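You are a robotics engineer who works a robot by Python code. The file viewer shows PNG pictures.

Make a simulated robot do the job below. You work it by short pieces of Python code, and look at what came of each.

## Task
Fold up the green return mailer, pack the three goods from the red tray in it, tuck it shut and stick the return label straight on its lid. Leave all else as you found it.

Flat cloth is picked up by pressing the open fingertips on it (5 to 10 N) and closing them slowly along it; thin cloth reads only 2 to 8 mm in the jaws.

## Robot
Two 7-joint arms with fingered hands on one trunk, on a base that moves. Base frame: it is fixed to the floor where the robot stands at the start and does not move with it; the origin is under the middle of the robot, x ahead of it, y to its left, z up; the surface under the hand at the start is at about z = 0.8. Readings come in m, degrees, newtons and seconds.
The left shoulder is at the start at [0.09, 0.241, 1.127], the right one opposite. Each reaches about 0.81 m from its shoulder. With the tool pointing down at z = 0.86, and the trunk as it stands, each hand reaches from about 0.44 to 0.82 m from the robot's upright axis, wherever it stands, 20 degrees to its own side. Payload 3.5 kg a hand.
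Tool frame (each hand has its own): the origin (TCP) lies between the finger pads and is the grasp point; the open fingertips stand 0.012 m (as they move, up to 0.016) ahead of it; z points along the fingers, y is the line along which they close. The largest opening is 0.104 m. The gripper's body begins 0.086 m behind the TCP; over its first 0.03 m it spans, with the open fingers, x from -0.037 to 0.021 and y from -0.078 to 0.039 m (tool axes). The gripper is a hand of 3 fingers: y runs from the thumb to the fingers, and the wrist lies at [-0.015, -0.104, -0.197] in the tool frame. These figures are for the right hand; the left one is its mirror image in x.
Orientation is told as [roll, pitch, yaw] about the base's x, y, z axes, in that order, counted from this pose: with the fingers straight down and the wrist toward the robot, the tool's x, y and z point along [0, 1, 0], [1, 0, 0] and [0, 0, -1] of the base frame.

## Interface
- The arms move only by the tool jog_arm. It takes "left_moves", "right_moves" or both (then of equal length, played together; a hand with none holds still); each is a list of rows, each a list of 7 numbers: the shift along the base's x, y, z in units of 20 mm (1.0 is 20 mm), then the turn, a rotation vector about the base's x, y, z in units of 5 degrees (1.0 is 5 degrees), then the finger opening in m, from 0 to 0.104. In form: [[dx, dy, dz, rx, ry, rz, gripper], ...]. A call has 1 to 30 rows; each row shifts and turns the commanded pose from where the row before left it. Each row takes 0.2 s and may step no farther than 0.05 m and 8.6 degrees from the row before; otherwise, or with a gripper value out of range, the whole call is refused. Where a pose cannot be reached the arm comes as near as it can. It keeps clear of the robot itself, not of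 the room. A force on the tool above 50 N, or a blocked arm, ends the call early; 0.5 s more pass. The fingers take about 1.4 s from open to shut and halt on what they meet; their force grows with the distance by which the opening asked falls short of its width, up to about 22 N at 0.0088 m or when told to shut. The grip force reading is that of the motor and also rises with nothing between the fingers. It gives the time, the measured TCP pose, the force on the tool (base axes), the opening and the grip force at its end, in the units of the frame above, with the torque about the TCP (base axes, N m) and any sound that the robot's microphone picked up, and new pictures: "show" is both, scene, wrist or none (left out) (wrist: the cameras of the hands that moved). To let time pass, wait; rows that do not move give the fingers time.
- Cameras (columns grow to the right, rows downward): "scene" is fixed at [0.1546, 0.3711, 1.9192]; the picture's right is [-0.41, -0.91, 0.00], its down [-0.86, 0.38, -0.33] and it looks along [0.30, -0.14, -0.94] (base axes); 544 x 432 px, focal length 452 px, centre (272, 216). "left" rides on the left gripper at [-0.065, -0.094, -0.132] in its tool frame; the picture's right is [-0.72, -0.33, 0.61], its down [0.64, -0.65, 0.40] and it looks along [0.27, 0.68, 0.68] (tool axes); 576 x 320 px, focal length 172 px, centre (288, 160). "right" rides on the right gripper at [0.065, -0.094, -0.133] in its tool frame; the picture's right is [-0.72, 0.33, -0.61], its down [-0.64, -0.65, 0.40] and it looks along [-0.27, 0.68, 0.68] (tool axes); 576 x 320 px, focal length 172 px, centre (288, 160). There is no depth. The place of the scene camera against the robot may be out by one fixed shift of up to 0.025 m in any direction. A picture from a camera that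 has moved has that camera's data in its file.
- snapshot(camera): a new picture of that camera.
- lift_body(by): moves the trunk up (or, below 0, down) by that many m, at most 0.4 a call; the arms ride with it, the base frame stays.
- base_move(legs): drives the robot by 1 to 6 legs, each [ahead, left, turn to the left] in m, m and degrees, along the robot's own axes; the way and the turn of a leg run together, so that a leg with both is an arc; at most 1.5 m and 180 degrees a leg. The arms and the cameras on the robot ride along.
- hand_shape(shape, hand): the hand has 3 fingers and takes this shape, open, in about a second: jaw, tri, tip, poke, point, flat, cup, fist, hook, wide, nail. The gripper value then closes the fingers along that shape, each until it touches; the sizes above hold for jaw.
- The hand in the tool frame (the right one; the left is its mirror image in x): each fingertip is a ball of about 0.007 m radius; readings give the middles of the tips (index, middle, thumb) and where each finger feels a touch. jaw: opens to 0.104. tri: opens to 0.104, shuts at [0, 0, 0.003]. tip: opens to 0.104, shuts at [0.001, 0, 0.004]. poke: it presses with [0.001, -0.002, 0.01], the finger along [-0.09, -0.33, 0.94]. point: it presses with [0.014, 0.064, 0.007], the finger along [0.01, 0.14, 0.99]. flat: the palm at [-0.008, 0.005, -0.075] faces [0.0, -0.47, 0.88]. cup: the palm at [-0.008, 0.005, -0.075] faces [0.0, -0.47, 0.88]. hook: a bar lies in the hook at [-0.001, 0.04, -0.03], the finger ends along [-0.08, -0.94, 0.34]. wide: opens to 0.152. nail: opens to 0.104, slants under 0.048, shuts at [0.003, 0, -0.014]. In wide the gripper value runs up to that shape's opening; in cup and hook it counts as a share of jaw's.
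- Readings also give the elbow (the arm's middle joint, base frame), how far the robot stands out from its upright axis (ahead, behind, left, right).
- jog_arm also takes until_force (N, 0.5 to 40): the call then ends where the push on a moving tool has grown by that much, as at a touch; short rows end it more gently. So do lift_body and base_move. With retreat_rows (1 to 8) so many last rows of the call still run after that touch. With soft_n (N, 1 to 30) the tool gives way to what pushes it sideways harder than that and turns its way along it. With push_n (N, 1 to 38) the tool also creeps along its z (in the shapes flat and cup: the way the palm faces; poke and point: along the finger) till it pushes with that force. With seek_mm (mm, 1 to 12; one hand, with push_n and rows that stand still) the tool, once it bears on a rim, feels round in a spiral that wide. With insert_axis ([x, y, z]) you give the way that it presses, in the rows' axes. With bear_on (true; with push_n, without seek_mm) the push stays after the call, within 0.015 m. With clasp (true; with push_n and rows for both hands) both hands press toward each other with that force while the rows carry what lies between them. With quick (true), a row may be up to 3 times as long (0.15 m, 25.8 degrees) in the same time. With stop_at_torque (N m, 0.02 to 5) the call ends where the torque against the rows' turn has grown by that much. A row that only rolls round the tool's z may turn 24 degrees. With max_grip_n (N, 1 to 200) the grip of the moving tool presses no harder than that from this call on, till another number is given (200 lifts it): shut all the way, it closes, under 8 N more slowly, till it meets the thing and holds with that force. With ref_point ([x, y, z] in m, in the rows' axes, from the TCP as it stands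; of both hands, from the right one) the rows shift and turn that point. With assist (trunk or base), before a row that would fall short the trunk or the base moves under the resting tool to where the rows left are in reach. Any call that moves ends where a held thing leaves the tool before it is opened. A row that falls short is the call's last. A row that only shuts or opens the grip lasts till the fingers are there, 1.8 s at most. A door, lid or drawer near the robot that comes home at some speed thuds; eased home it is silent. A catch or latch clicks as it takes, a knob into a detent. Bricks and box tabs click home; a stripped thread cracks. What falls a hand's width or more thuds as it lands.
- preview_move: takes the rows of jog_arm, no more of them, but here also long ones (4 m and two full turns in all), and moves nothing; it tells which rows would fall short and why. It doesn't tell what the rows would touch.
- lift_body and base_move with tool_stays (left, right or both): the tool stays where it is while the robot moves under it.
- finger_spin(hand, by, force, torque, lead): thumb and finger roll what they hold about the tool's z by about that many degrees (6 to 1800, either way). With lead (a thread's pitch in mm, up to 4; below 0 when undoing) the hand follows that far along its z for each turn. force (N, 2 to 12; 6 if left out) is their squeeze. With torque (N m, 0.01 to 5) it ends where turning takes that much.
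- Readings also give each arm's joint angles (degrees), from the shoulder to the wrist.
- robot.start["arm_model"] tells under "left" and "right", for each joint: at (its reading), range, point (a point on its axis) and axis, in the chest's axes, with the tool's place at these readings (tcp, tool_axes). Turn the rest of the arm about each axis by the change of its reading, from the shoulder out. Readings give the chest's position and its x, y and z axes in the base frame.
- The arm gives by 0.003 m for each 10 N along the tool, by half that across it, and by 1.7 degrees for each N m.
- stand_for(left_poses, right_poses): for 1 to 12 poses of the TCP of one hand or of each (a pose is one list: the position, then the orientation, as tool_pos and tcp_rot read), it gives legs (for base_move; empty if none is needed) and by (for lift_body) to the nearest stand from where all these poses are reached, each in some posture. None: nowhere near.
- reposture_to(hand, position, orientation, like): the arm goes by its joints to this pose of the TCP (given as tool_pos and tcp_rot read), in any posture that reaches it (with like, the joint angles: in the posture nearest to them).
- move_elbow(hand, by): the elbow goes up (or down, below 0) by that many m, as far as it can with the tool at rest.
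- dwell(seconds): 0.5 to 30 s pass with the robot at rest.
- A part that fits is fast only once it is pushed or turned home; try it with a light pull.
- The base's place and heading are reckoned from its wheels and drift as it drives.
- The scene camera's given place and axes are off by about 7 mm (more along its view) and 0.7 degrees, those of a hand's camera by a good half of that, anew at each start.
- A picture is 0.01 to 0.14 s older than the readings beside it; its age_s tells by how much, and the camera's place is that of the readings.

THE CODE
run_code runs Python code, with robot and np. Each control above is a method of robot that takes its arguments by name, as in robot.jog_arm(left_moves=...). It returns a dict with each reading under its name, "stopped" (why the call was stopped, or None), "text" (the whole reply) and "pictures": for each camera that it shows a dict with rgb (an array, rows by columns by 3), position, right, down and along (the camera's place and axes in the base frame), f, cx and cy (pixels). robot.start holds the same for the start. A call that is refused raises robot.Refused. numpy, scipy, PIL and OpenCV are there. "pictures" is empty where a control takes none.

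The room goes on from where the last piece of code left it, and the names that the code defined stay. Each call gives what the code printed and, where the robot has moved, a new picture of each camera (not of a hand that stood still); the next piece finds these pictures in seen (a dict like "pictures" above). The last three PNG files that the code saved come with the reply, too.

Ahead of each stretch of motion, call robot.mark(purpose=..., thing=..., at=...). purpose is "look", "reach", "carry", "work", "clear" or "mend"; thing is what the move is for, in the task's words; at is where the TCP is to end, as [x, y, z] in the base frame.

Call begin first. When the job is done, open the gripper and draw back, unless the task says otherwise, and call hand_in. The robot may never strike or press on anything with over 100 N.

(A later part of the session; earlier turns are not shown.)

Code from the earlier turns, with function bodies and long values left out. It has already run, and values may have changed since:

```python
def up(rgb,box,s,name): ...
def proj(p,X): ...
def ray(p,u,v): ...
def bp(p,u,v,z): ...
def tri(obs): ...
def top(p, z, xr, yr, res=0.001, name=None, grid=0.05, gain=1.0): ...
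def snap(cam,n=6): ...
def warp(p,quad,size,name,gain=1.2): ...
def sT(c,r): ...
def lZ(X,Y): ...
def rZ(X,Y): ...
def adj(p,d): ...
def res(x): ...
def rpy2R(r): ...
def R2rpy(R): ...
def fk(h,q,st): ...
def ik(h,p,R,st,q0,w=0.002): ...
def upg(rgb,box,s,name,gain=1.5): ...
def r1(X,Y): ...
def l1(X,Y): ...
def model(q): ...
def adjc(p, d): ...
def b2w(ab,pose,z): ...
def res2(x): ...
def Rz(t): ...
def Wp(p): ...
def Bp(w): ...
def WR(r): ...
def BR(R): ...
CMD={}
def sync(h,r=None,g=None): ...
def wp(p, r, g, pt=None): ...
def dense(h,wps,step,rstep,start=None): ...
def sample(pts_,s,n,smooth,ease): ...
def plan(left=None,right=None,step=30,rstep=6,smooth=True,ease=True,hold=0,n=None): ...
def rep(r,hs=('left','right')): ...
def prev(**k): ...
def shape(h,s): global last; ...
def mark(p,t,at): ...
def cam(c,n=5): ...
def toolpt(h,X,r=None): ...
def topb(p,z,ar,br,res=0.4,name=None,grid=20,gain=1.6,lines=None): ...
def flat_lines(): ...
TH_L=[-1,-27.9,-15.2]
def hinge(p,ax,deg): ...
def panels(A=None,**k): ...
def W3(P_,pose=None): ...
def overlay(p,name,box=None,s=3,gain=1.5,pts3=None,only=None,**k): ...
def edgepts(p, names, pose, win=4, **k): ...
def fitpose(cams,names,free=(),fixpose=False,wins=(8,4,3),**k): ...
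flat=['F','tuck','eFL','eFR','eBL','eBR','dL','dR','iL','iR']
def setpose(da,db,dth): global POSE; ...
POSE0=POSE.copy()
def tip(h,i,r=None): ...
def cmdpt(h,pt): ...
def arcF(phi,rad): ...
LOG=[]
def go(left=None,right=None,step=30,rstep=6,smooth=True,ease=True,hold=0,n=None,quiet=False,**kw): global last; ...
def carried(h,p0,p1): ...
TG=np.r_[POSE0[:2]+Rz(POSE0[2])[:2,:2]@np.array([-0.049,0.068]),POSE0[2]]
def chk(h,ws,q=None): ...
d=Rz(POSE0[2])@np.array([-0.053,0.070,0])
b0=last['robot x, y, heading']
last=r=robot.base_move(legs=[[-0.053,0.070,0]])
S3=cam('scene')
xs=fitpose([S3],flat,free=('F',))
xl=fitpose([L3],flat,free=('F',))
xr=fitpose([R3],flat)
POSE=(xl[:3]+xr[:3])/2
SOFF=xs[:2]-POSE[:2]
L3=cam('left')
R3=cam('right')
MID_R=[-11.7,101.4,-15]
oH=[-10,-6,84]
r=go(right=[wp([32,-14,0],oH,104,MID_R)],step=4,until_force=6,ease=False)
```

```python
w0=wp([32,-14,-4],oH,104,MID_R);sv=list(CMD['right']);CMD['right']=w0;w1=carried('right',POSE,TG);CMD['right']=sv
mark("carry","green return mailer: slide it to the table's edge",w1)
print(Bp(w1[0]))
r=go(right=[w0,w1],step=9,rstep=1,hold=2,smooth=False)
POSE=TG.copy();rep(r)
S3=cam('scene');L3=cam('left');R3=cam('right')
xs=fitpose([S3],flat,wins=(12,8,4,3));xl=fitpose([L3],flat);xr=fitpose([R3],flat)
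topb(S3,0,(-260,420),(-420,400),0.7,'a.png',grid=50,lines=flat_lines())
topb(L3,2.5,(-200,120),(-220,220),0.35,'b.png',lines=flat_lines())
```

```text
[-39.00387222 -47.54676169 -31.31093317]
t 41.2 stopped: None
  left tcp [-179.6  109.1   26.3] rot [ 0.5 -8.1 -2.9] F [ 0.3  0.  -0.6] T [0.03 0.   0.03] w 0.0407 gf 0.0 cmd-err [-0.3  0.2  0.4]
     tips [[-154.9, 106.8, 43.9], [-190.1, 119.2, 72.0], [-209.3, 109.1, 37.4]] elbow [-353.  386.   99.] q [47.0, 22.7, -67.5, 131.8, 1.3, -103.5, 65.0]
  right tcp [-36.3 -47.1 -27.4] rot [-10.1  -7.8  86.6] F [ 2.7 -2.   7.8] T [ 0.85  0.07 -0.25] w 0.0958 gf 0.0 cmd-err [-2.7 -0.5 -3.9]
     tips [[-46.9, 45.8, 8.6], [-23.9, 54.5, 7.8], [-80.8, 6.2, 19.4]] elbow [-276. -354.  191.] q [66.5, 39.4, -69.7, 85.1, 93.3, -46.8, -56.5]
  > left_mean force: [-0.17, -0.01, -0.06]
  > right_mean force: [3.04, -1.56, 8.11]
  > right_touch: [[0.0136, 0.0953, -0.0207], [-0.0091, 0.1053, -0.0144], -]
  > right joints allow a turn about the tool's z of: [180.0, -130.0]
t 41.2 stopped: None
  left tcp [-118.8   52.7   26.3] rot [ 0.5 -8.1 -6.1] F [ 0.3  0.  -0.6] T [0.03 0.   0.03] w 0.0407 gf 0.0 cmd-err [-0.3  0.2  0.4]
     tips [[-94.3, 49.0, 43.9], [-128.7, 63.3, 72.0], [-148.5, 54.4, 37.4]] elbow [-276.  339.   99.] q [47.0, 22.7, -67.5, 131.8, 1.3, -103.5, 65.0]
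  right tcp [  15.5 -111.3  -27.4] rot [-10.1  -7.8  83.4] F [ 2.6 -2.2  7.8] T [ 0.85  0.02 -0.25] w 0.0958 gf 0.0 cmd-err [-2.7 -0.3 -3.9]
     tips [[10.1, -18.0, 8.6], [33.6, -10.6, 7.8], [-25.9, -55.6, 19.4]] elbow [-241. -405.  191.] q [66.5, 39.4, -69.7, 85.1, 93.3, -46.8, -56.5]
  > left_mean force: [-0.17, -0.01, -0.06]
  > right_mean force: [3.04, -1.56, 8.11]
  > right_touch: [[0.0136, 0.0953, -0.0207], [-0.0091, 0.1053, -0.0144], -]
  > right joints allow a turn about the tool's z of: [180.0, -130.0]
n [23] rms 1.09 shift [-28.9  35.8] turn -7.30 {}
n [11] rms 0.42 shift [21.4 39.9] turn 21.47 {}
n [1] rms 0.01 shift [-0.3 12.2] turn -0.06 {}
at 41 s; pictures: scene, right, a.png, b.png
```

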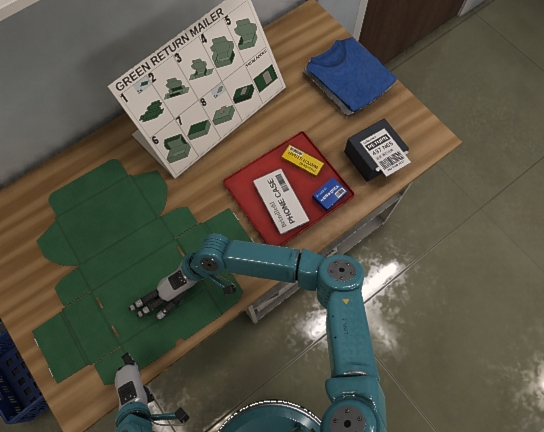

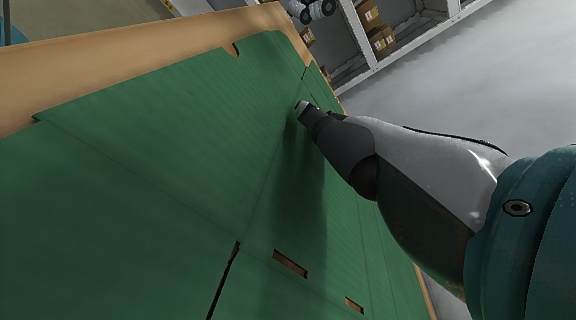

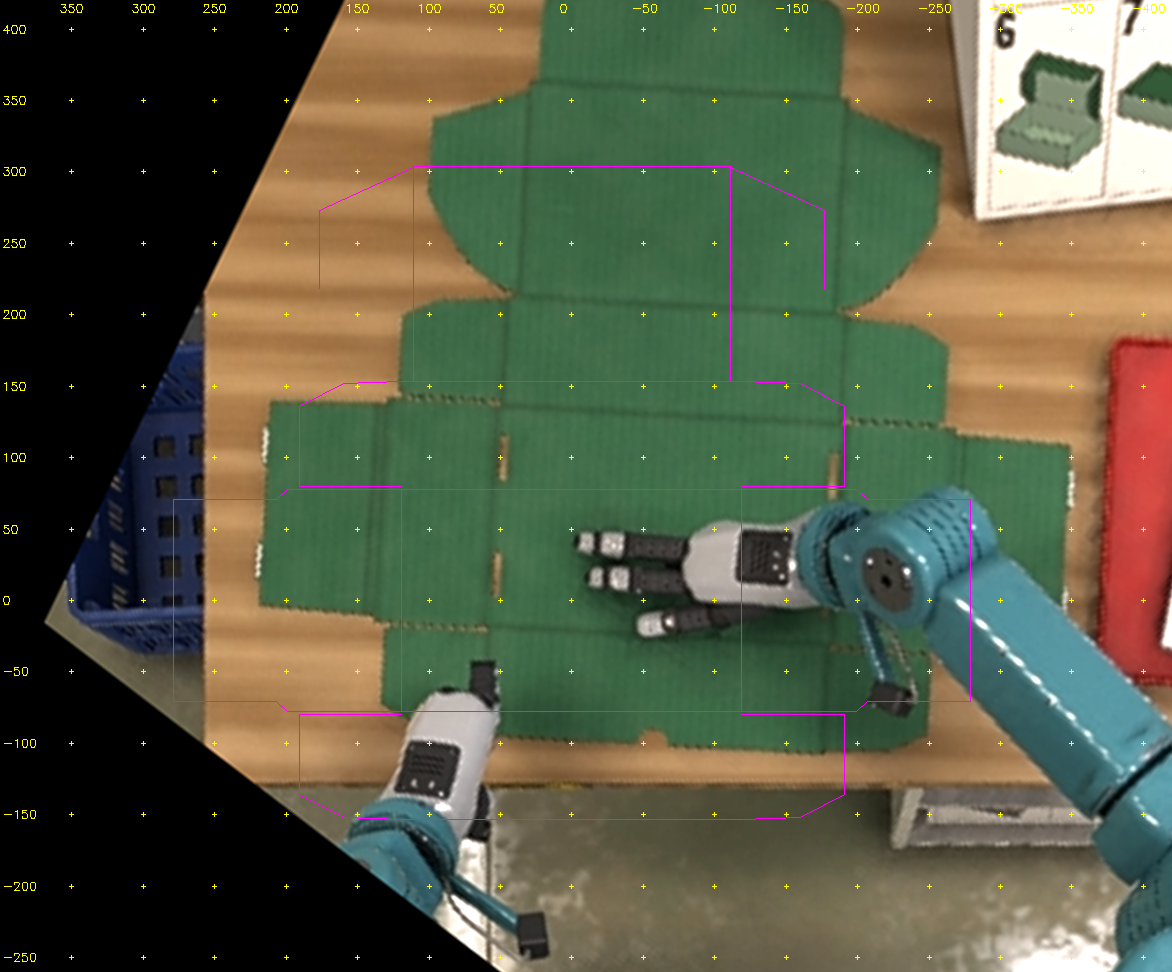

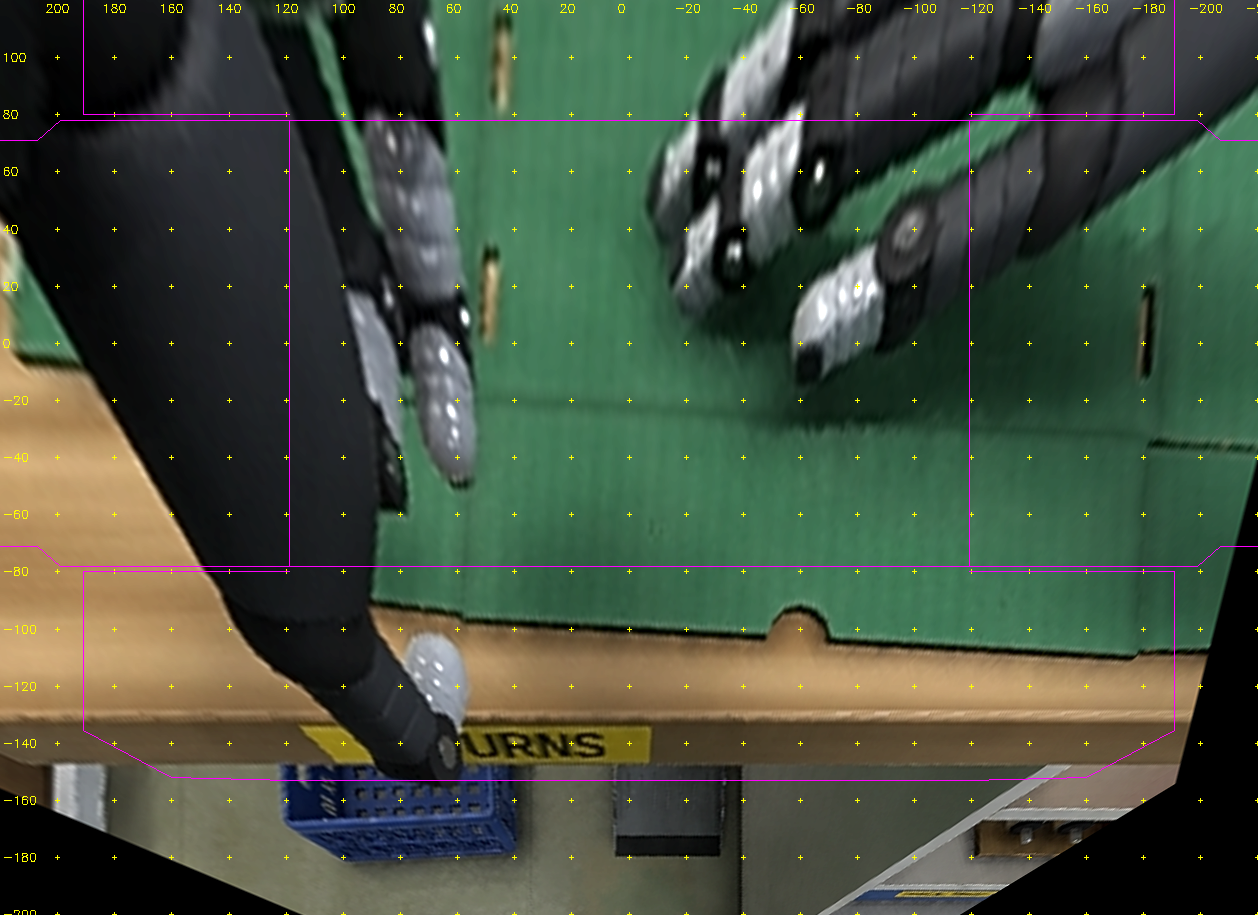

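```python
setpose(53,-68,-3)
xs=fitpose([S3],flat);xl=fitpose([L3],flat);xr=fitpose([R3],flat)
POSE=np.r_[xs[:2]-SOFF,xs[2]]
IDX_L=[-0.9,27,-13.9]
oP=[0,8,0];oQ=[0,-4,55]
Lw=[wp([-60,170,55],[0,0,-2],40,IDX_L),wp([70,238,36],oP,40,IDX_L),wp([82,240,19],oP,40,IDX_L)]
c=cmdpt('right',MID_R)
Rw=[wp([c[0]+8,c[1]-25,32],[-6,-6,80],104,MID_R),wp([80,-185,36],oQ,104,MID_R),wp([89,-202,19],oQ,104,MID_R)]
m,_=plan(left=Lw,right=Rw,step=28);t=robot.preview_move(**m)['text'];print(t)
chk('left',Lw);chk('right',Rw)
```

```text
n [177] rms 0.46 shift [-1.2  2.8] turn -0.16 {}
n [83] rms 0.40 shift [-1.9  0.7] turn -0.26 {}
n [53] rms 0.60 shift [-4.2 19.3] turn -0.11 {}
every row is in reach
left fingertips at the last pose, as now bent (base frame): [[0.52, 0.821, 0.818], [0.492, 0.826, 0.855], [0.466, 0.811, 0.827]]
right fingertips at the last pose, as now bent (base frame): [[0.583, 0.392, 0.828], [0.608, 0.392, 0.822], [0.541, 0.365, 0.847]]
left [-87. 172.  41.] [ 0.  0. -2.] q [ 51.  25. -47. 116.  20. -96.  48.] err 0.0 elbow [-337.  398.  120.] wrist [-191.  191.  238.]
left [ 41. 239.  26.] [-0.  8.  0.] q [ 67.  20. -46.  74.  34. -81.  31.] err 0.0 elbow [-278.  379.  179.] wrist [-35. 254. 236.]
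left [ 53. 241.   9.] [-0.  8.  0.] q [ 67.  18. -47.  68.  34. -77.  29.] err 0.0 elbow [-275.  370.  179.] wrist [-23. 256. 219.]
right [-43. -72.   5.] [-6. -6. 80.] q [ 70.  44. -70.  91.  91. -50. -44.] err 0.0 elbow [-279. -378.  212.] wrist [ -70. -194.  191.]
right [  13. -260.   14.] [ 0. -4. 55.] q [ 67.  55. -59.  74. 101. -55. -48.] err 0.0 elbow [-315. -423.  231.] wrist [ -42. -366.  203.]
right [  22. -277.   -3.] [ 0. -4. 55.] q [ 67.  53. -59.  66. 103. -56. -54.] err 0.0 elbow [-309. -415.  224.] wrist [ -33. -383.  186.]
at 41 s; pictures: scene
```

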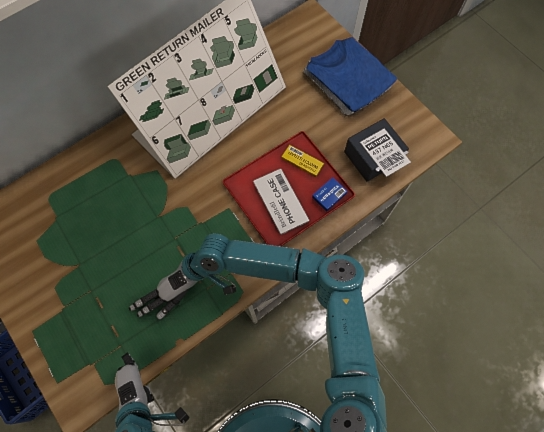

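```python
mark("reach","green return mailer: rear edges of the side panels",Lw[-1])
r=go(left=Lw,right=Rw,step=28,quiet=True);print(r['stopped'])
r=go(left=[wp([82,240,8.3],oP,40,IDX_L)],right=[wp([88,-201,2],oQ,104,MID_R)],step=5,hold=3)
L3=cam('left');R3=cam('right');S3=cam('scene')
topb(S3,2,(-200,200),(-330,330),0.5,'a.png',grid=50,lines=flat_lines())
topb(L3,1,(-20,160),(120,320),0.2,'b.png',lines=flat_lines());topb(R3,1,(-20,160),(-300,-100),0.2,'c.png',lines=flat_lines())
```

```text
None
t 45.8 stopped: None
  left tcp [ 52.4 240.7  -2.3] rot [0.1 8.1 0.2] F [-0.   0.3 -0.3] T [-0.01  0.    0.  ] w 0.0407 gf 0.0 cmd-err [0.9 0.2 0.6]
     tips [[81.1, 239.9, 7.7], [54.6, 250.5, 44.6], [27.1, 239.2, 16.7]] elbow [-275.  374.  181.] q [67.5, 18.6, -48.7, 66.5, 34.7, -74.5, 29.6]
  right tcp [  22.6 -276.3  -19.6] rot [ 0.1 -4.3 55. ] F [-0.3 -1.2  2.1] T [ 0.21 -0.15 -0.02] w 0.0 gf 0.0 cmd-err [-1.6  0.  -0.4]
     tips [[66.5, -195.1, 9.3], [92.1, -196.7, 8.7], [20.2, -210.3, 31.8]] elbow [-305. -413.  221.] q [65.9, 52.2, -60.4, 64.9, 104.7, -54.2, -56.6]
  > left_mean force: [0.04, 0.2, -0.07]
  > right_mean force: [-0.32, -0.53, 1.37]
  > right_touch: [[0.0113, 0.0942, -0.0159], [-0.0089, 0.1096, -0.0152], -]
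  > left joints allow a turn about the tool's z of: [50.0, -60.0]
  > right joints allow a turn about the tool's z of: [180.0, -30.0]
at 46 s; pictures: scene, right, left, a.png, b.png, c.png
```

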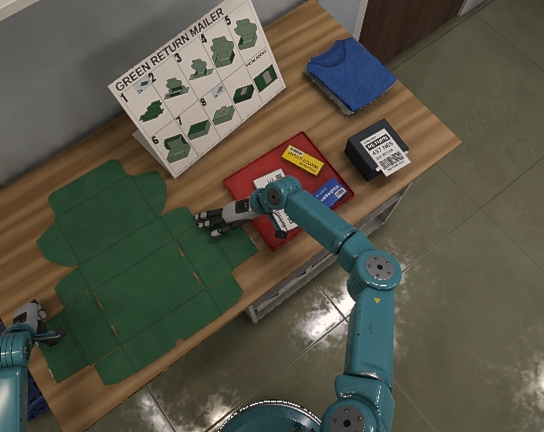

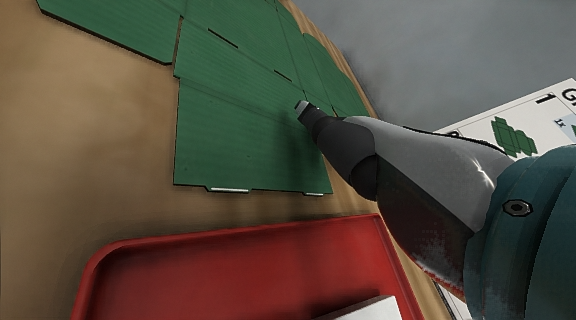

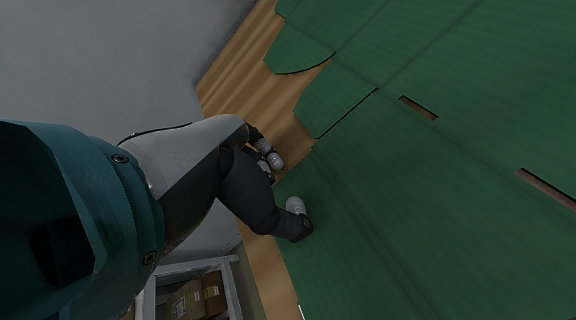

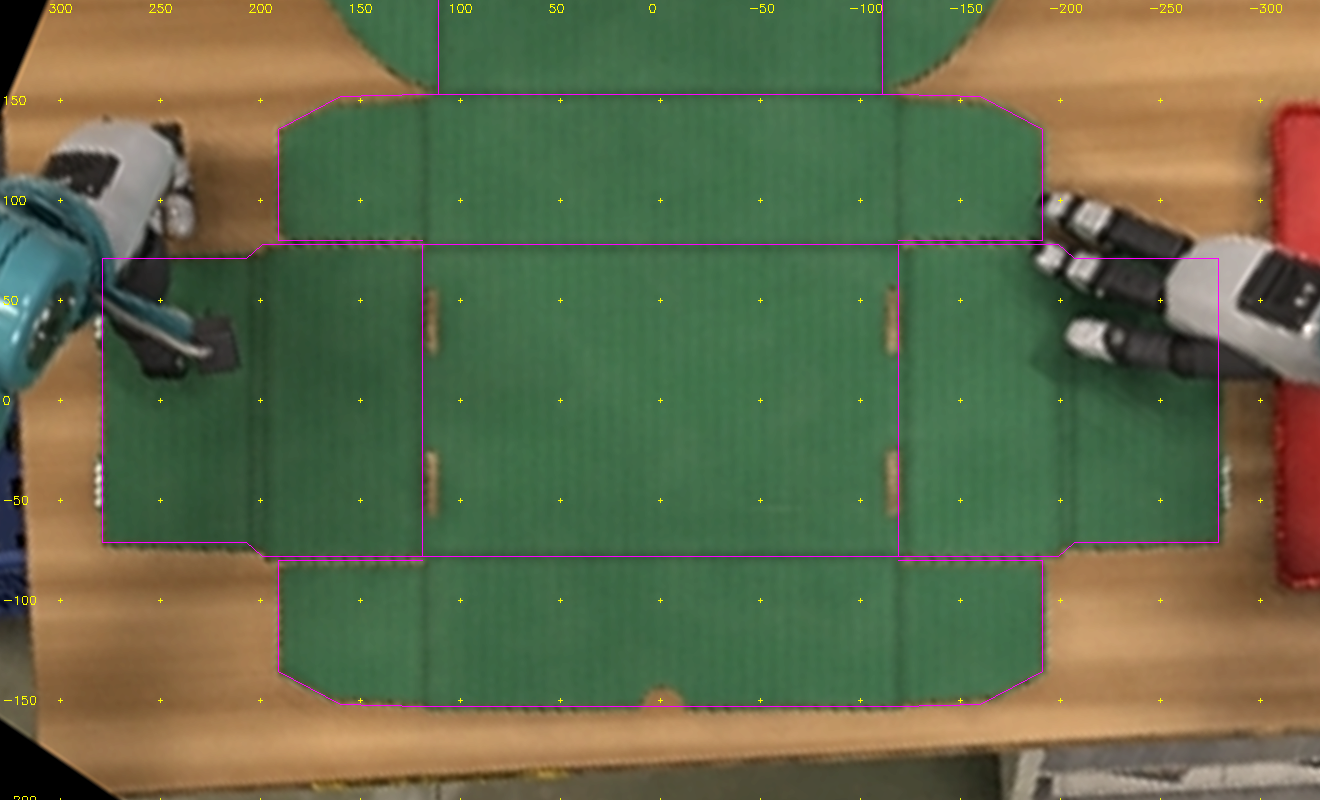

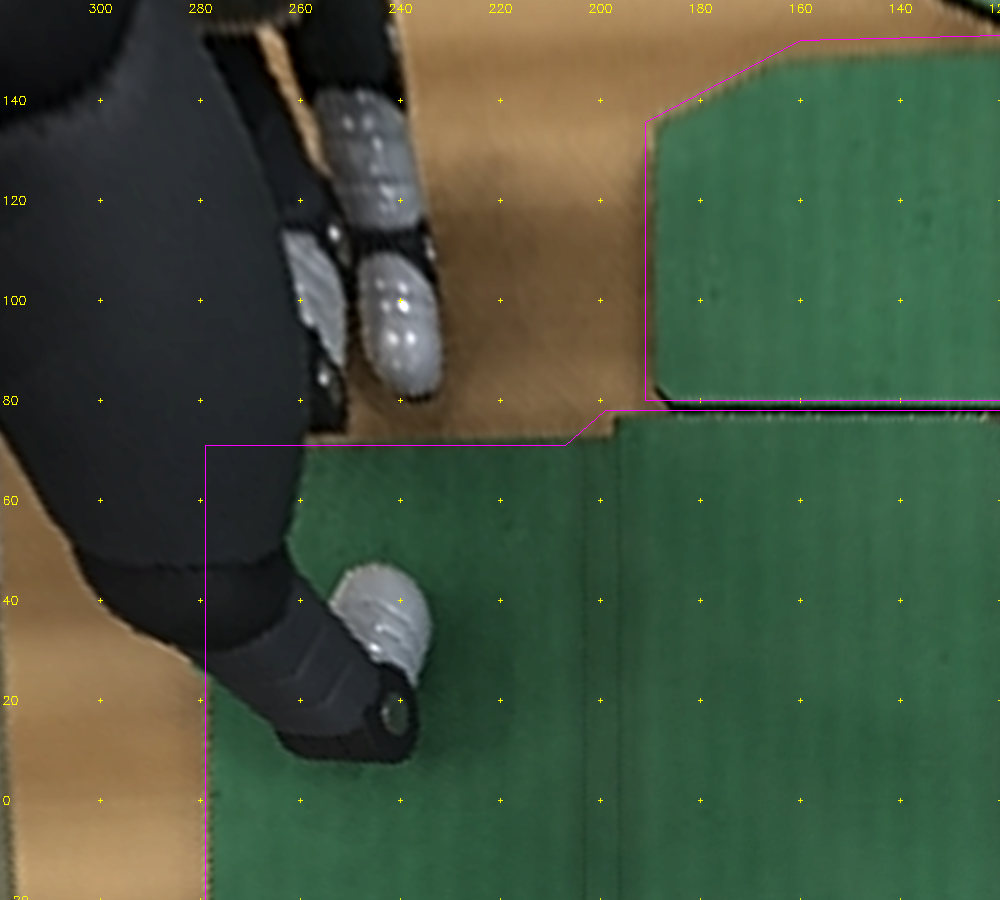

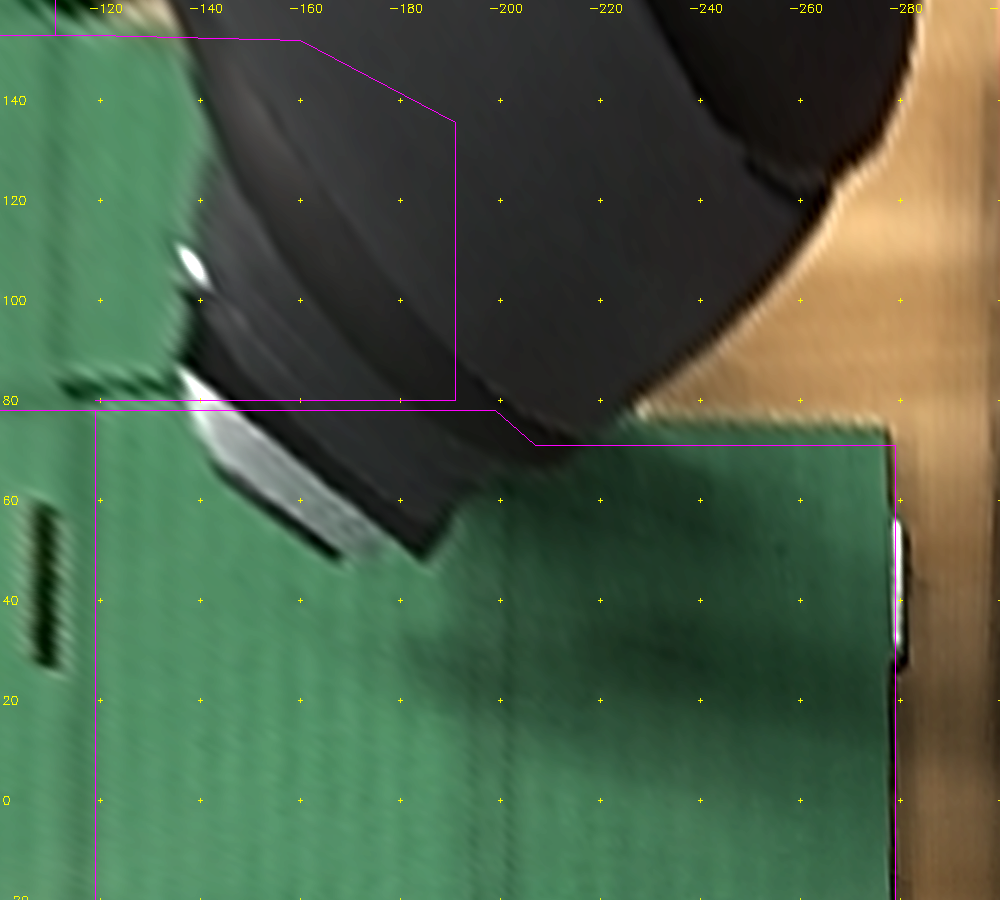

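```python
oQ=[14,-2,55]
r=go(right=[wp([86,-201,3.5],oQ,104,MID_R)],left=[wp([80,240,6.6],oP,40,IDX_L)],rstep=5,hold=3)
```

```text
t 47.1 stopped: None
  left tcp [ 52.  241.   -2.7] rot [-0.1  7.8 -0.1] F [1.8 0.3 2.9] T [-0.03 -0.09  0.02] w 0.0409 gf 0.0 cmd-err [-0.7 -0.1 -0.7]
     tips [[80.6, 240.1, 7.4], [54.0, 251.0, 44.1], [26.5, 239.7, 16.1]] elbow [-275.  373.  176.] q [67.0, 19.0, -48.7, 67.6, 34.4, -74.6, 30.2]
  right tcp [  14.9 -274.2  -11.3] rot [14.2 -2.  55.1] F [-0.2  0.   0.7] T [ 0.01 -0.01 -0.02] w 0.0 gf 0.0 cmd-err [ 0.9 -0.9 -0.5]
     tips [[63.1, -194.9, 15.6], [88.0, -197.5, 9.5], [23.8, -214.0, 46.2]] elbow [-268. -373.  222.] q [72.3, 43.1, -59.8, 43.6, 110.2, -72.1, -60.6]
  > left_mean force: [0.84, 0.3, 3.6]
  > left_touch: [[-0.0054, 0.0257, -0.0072], -, -]
  > right_mean force: [-0.07, -0.7, 0.07]
  > left joints allow a turn about the tool's z of: [60.0, -60.0]
  > right joints allow a turn about the tool's z of: [160.0, -10.0]
at 47 s; pictures: scene, right
```

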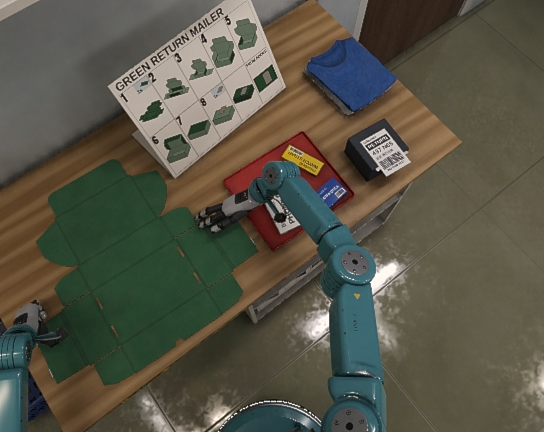

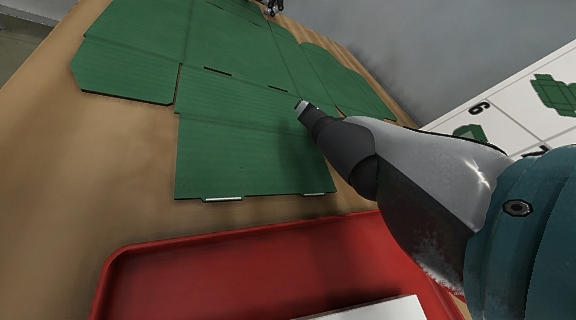

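```python
wl0=wp([76,240,7],oP,40,IDX_L);wr0=wp([80,-199.5,-0.5],oQ,104,MID_R)
def carry(w,p0,p1):
    Rr=Rz(p1[2]-p0[2]);return [Rr@(w[0]-np.r_[p0[:2],0])+np.r_[p1[:2],0],Rr@w[1],w[2]]
wl1=carry(wl0,POSE,TG);wr1=carry(wr0,POSE,TG)
mark("carry","green return mailer: slide it to the table's edge",wr1)
r=go(left=[wl0],right=[wr0],step=3,quiet=True)
r=go(left=[wl1],right=[wr1],step=8,rstep=1,hold=2,quiet=True)
PB=POSE.copy();POSE=TG.copy();rep(r)
S3=cam('scene');L3=cam('left');R3=cam('right')
xs=fitpose([S3],flat,wins=(12,8,4,3))
topb(S3,0,(-260,420),(-420,400),0.7,'a.png',grid=50,lines=flat_lines())
```

```text
t 51.5 stopped: None
  left tcp [ 47.3 241.1  -2.6] rot [-0.   7.8 -0.1] F [ 0.6 -1.3  2.9] T [ 0.01 -0.07 -0.02] w 0.0406 gf 0.0 cmd-err [-0.  -0.2 -0.4]
     tips [[76.0, 239.1, 7.6], [49.3, 251.0, 44.3], [21.8, 239.8, 16.2]] elbow [-261.  407.  161.] q [56.0, 35.9, -45.0, 92.7, 36.8, -79.9, 37.3]
  right tcp [  10.1 -274.8  -14.5] rot [13.9 -2.5 54.7] F [0.5 0.1 2.7] T [ 0.2  -0.17 -0.09] w 0.0 gf 0.0 cmd-err [-0.3  1.2 -1.3]
     tips [[57.7, -195.4, 13.0], [82.8, -197.3, 6.8], [19.0, -215.0, 43.3]] elbow [-275. -456.  218.] q [66.1, 51.5, -63.4, 71.7, 109.0, -60.6, -46.6]
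  > left_mean force: [1.15, -0.39, 3.09]
  > left_touch: [[-0.0055, 0.0259, -0.0074], -, -]
  > right_mean force: [0.96, -0.66, 2.69]
  > right_touch: [-, [-0.0112, 0.1057, -0.0141], -]
  > left joints allow a turn about the tool's z of: [90.0, -110.0]
  > right joints allow a turn about the tool's z of: [190.0, -40.0]
n [121] rms 0.36 shift [0.8 0.4] turn 0.10 {}
at 51 s; pictures: scene, right, left, a.png
```

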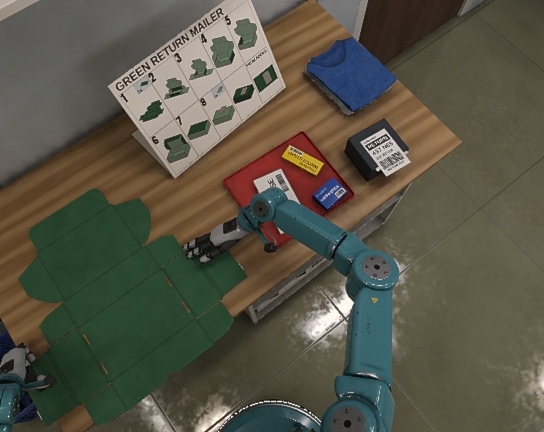

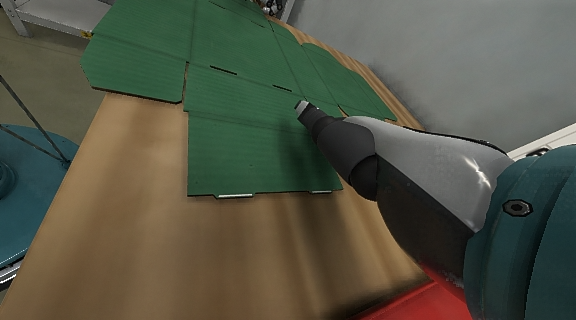

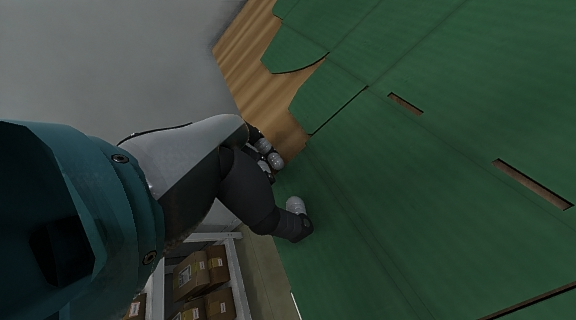

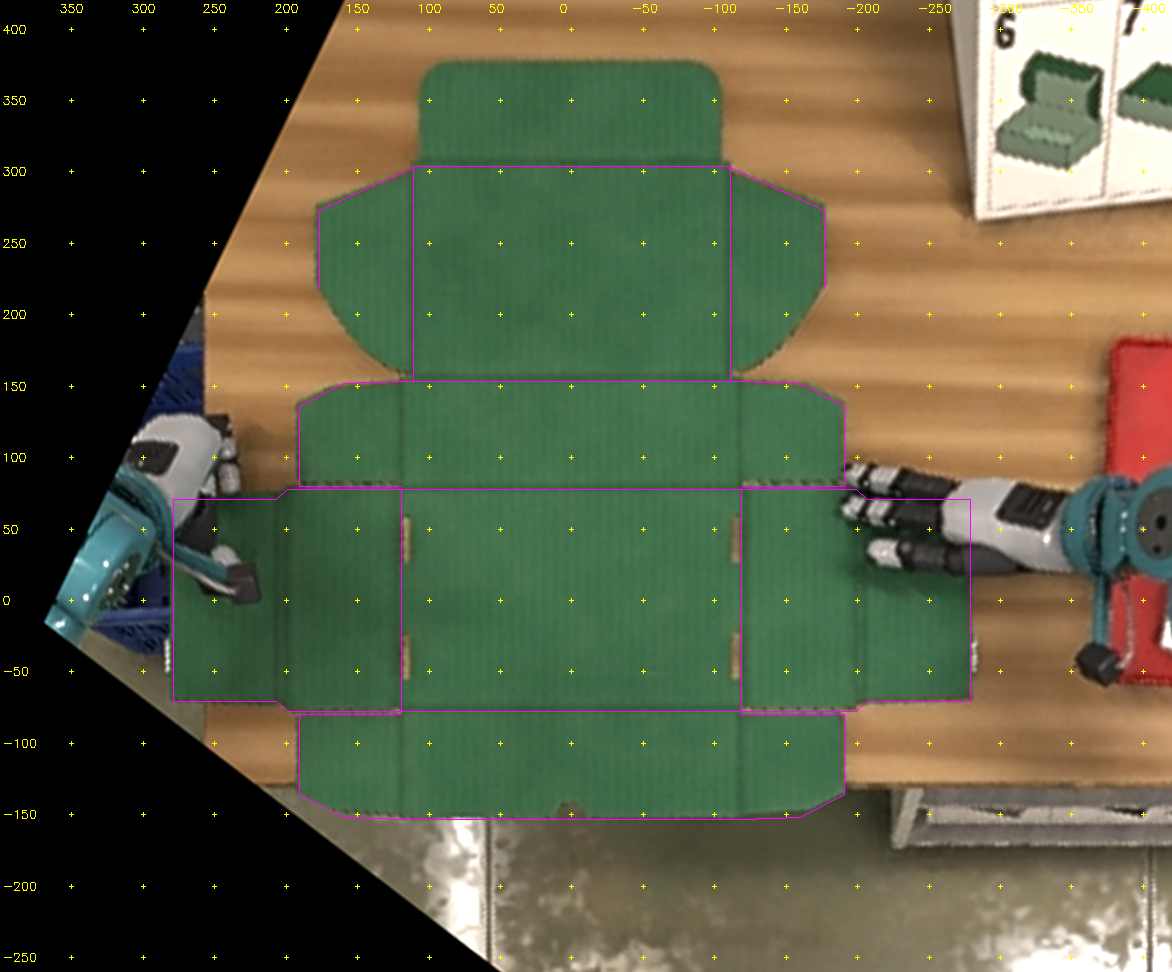

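```python
POSE=np.r_[xs[:2]-SOFF,xs[2]]
def campos(h,w): return Bp(w[0]+w[1]@np.array([0.065 if h=='right' else -0.065,-0.094,-0.133]))
oH=[-10,-6,84]
Rw=[wp([84,-195,28],[10,-3,58],104,MID_R),wp([48,-60,32],[-6,-6,80],104,MID_R),wp([42,-35,14],oH,104,MID_R)]
oU=[0,-28,-12]
Lw=[wp([78,238,32],[0,5,0],40,IDX_L),wp([-90,130,45],[0,-14,-8],40,TH_L),wp([-166,42,22],[0,-26,-12],40,TH_L),wp([-172,35,-4],oU,40,TH_L)]
print(campos('right',Rw[-1]))
m,_=plan(left=Lw,right=Rw,step=30);t=robot.preview_move(**m)['text'];print(t)
chk('left',Lw)
def arcF(phi,s,b=35,n=10):
    t=np.radians(phi);return [-78-s*np.cos(t)-n*np.sin(t),b,1.3+s*np.sin(t)-n*np.cos(t)]
Fw=[wp(arcF(p,s),[0,pt,-12],40,TH_L) for p,s,pt in((0,68,-28),(15,67,-26),(30,66,-23),(45,65,-20),(60,64,-17),(75,63,-14),(90,62,-11),(110,62,-8))]
chk('left',Fw)
```

```text
[ -74.93635579 -228.92351082   95.90000394]
every row is in reach
left fingertips at the last pose, as now bent (base frame): [[0.291, 0.615, 0.82], [0.248, 0.624, 0.834], [0.242, 0.614, 0.795]]
right fingertips at the last pose, as now bent (base frame): [[0.443, 0.586, 0.814], [0.464, 0.601, 0.817], [0.417, 0.542, 0.831]]
left [ 50. 239.  21.] [0. 5. 0.] q [ 57.  37. -44.  96.  36. -81.  38.] err 0.0 elbow [-262.  409.  165.] wrist [-37. 254. 226.]
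left [-59. 127.  37.] [  0. -14.  -8.] q [ 42.  37. -53. 131.   6. -85.  56.] err 0.0 elbow [-313.  405.  115.] wrist [-205.  162.  203.]
left [-135.   36.   21.] [  0. -26. -12.] q [ 32.  26. -71. 135. -28. -86.  61.] err 0.0 elbow [-350.  351.   65.] wrist [-308.   89.  152.]
left [-141.   29.   -4.] [ -0. -28. -12.] q [ 29.  26. -75. 130. -35. -81.  66.] err 0.0 elbow [-364.  352.   60.] wrist [-318.   83.  121.]
left [-115.   29.   -9.] [ -0. -28. -12.] q [ 31.  26. -72. 127. -31. -78.  66.] err 0.0 elbow [-353.  351.   64.] wrist [-292.   83.  116.]
left [-114.   29.    8.] [  0. -26. -12.] q [ 33.  25. -71. 129. -27. -82.  62.] err 0.0 elbow [-343.  346.   66.] wrist [-287.   82.  139.]
left [-109.   29.   23.] [ -0. -23. -12.] q [ 36.  23. -68. 131. -20. -86.  59.] err 0.0 elbow [-328.  339.   70.] wrist [-275.   80.  163.]
left [-100.   29.   35.] [  0. -20. -12.] q [ 39.  22. -65. 131. -13. -90.  56.] err 0.0 elbow [-313.  330.   76.] wrist [-259.   79.  185.]
left [-88.  30.  45.] [ -0. -17. -12.] q [ 42.  20. -62. 129.  -7. -93.  54.] err 0.0 elbow [-297.  322.   82.] wrist [-239.   77.  203.]
left [-74.  30.  52.] [  0. -14. -12.] q [ 44.  18. -59. 126.  -1. -94.  52.] err 0.0 elbow [-283.  315.   90.] wrist [-216.   75.  218.]
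left [-58.  30.  54.] [  0. -11. -12.] q [ 47.  17. -56. 122.   4. -95.  50.] err 0.0 elbow [-271.  308.   97.] wrist [-192.   74.  227.]
left [-37.  30.  52.] [ -0.  -8. -12.] q [ 50.  15. -54. 117.   9. -94.  48.] err 0.0 elbow [-259.  301.  105.] wrist [-162.   72.  233.]
at 51 s; pictures: scene
```

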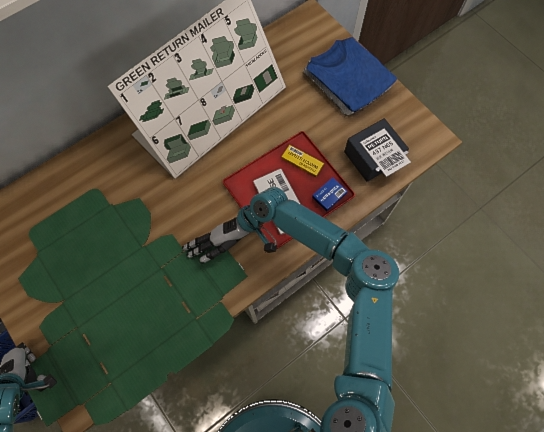

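```python
mark("reach","green return mailer: under the front wall",Lw[-1])
r=go(left=Lw,right=Rw,step=30,quiet=True);print(r['stopped'])
r=go(left=[wp([-166,35,-12],oU,40,TH_L),wp([-147,35,-11.5],oU,40,TH_L)],right=[wp([42,-35,-4],oH,104,MID_R)],step=8,hold=2)
L3=cam('left');upg(L3['rgb'],(200,100,420,280),6,'a.png',1.8)
```

```text
None
t 56.0 stopped: None
  left tcp [-115.4   29.2  -12.2] rot [ -0.  -27.7 -11.7] F [-0.2 -1.1 -0.2] T [0.01 0.02 0.01] w 0.0406 gf 0.2 cmd-err [-0.3  0.2  0.4]
     tips [[-98.6, 25.0, 12.3], [-138.5, 44.0, 27.1], [-146.7, 34.2, -11.7]] elbow [-349.  351.   65.] q [32.0, 25.9, -73.4, 126.3, -31.4, -78.8, 67.0]
  right tcp [  21.5 -131.6  -28.6] rot [-10.1  -7.5  83.8] F [ 0.  -1.1  5.4] T [ 0.58 -0.09 -0.05] w 0.096 gf 0.1 cmd-err [ 1.3 -1.  -2.7]
     tips [[16.6, -37.8, 9.5], [39.1, -29.0, 8.2], [-20.3, -76.0, 17.9]] elbow [-243. -406.  190.] q [65.4, 39.1, -66.5, 81.1, 95.6, -50.0, -62.3]
  > left_mean force: [-0.4, 0.55, -0.01]
  > right_mean force: [0.21, -1.88, 7.05]
  > right_touch: [[0.0119, 0.0955, -0.0223], [-0.0109, 0.1073, -0.0174], -]
  > left joints allow a turn about the tool's z of: [110.0, -70.0]
  > right joints allow a turn about the tool's z of: [200.0, -130.0]
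at 56 s; pictures: scene, right, left, a.png
```

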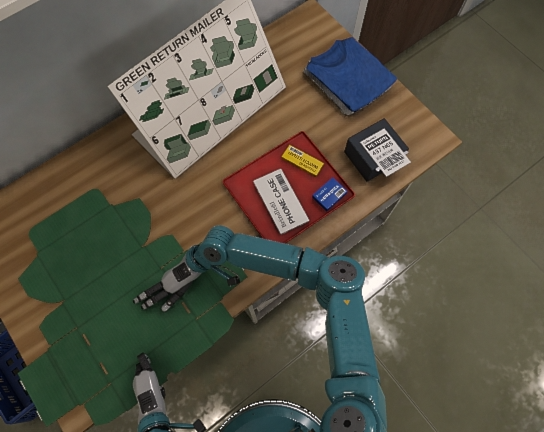

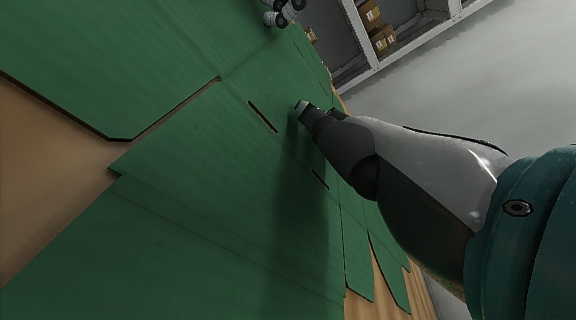

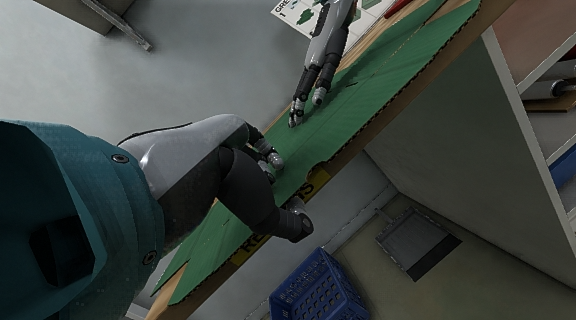

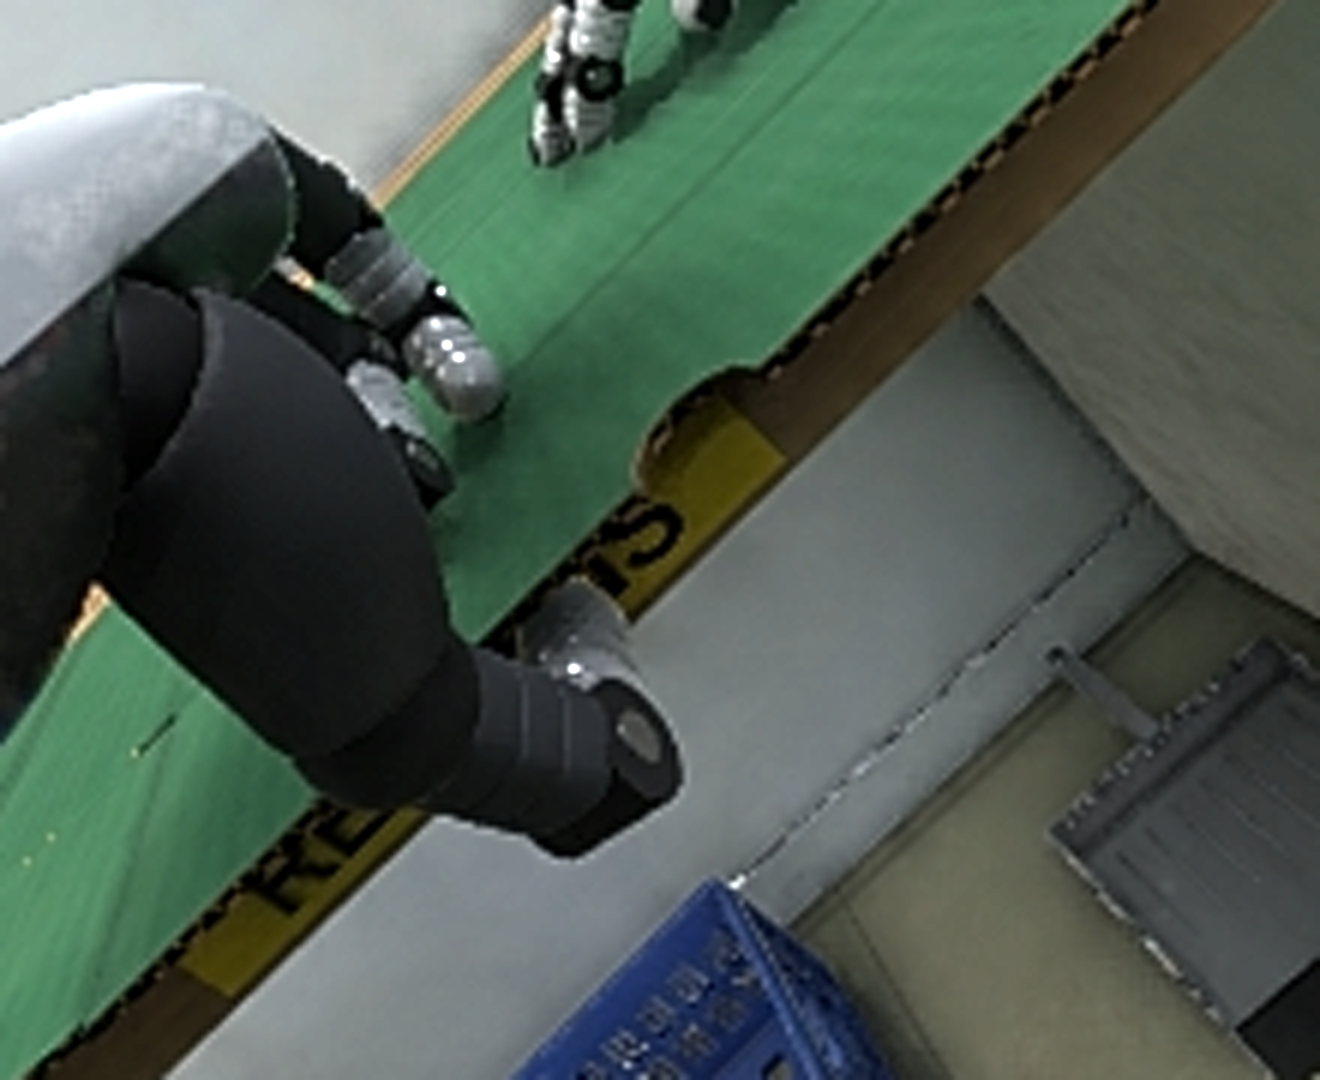

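```python
mark("work","green return mailer: fold up the front wall",Fw[-1])
r=go(left=Fw[1:5],step=10,hold=4)
L3=cam('left');R3=cam('right');S3=cam('scene')
overlay(L3,'a.png',F=60,s=2.5);overlay(R3,'b.png',F=60,s=2.5)
```

```text
t 58.7 stopped: None
  left tcp [-89.5  30.7  43.7] rot [  0.  -17.  -12.4] F [-3.8  1.9 -4.4] T [-0.04 -0.17 -0.03] w 0.0415 gf 0.0 cmd-err [ 1.5 -1.2  1.6]
     tips [[-68.6, 25.4, 64.5], [-104.9, 44.2, 87.1], [-120.2, 35.9, 51.5]] elbow [-293.  326.   82.] q [42.4, 20.1, -62.5, 129.4, -6.4, -92.9, 54.7]
  right tcp [  24.1 -129.4  -23.6] rot [-9.9 -8.7 83.1] F [ 3.8  0.4 13. ] T [ 1.19  0.13 -0.37] w 0.0 gf 0.0 cmd-err [-1.3 -3.2 -7.7]
     tips [[19.8, -35.9, 14.5], [43.1, -30.4, 11.2], [-19.3, -74.2, 23.6]] elbow [-244. -411.  191.] q [65.5, 39.3, -65.9, 81.4, 96.5, -49.7, -62.0]
  > left_mean force: [-6.22, 0.81, -3.39]
  > left_touch: [-, -, [-0.001, -0.023, -0.0187]]
  > right_mean force: [3.64, 1.03, 13.07]
  > right_touch: [[0.0129, 0.0964, -0.0214], [-0.0091, 0.1045, -0.0146], [0.0497, 0.0578, -0.0402]]
  > left joints allow a turn about the tool's z of: [270.0, -50.0]
at 59 s; pictures: scene, right, left, a.png, b.png
```

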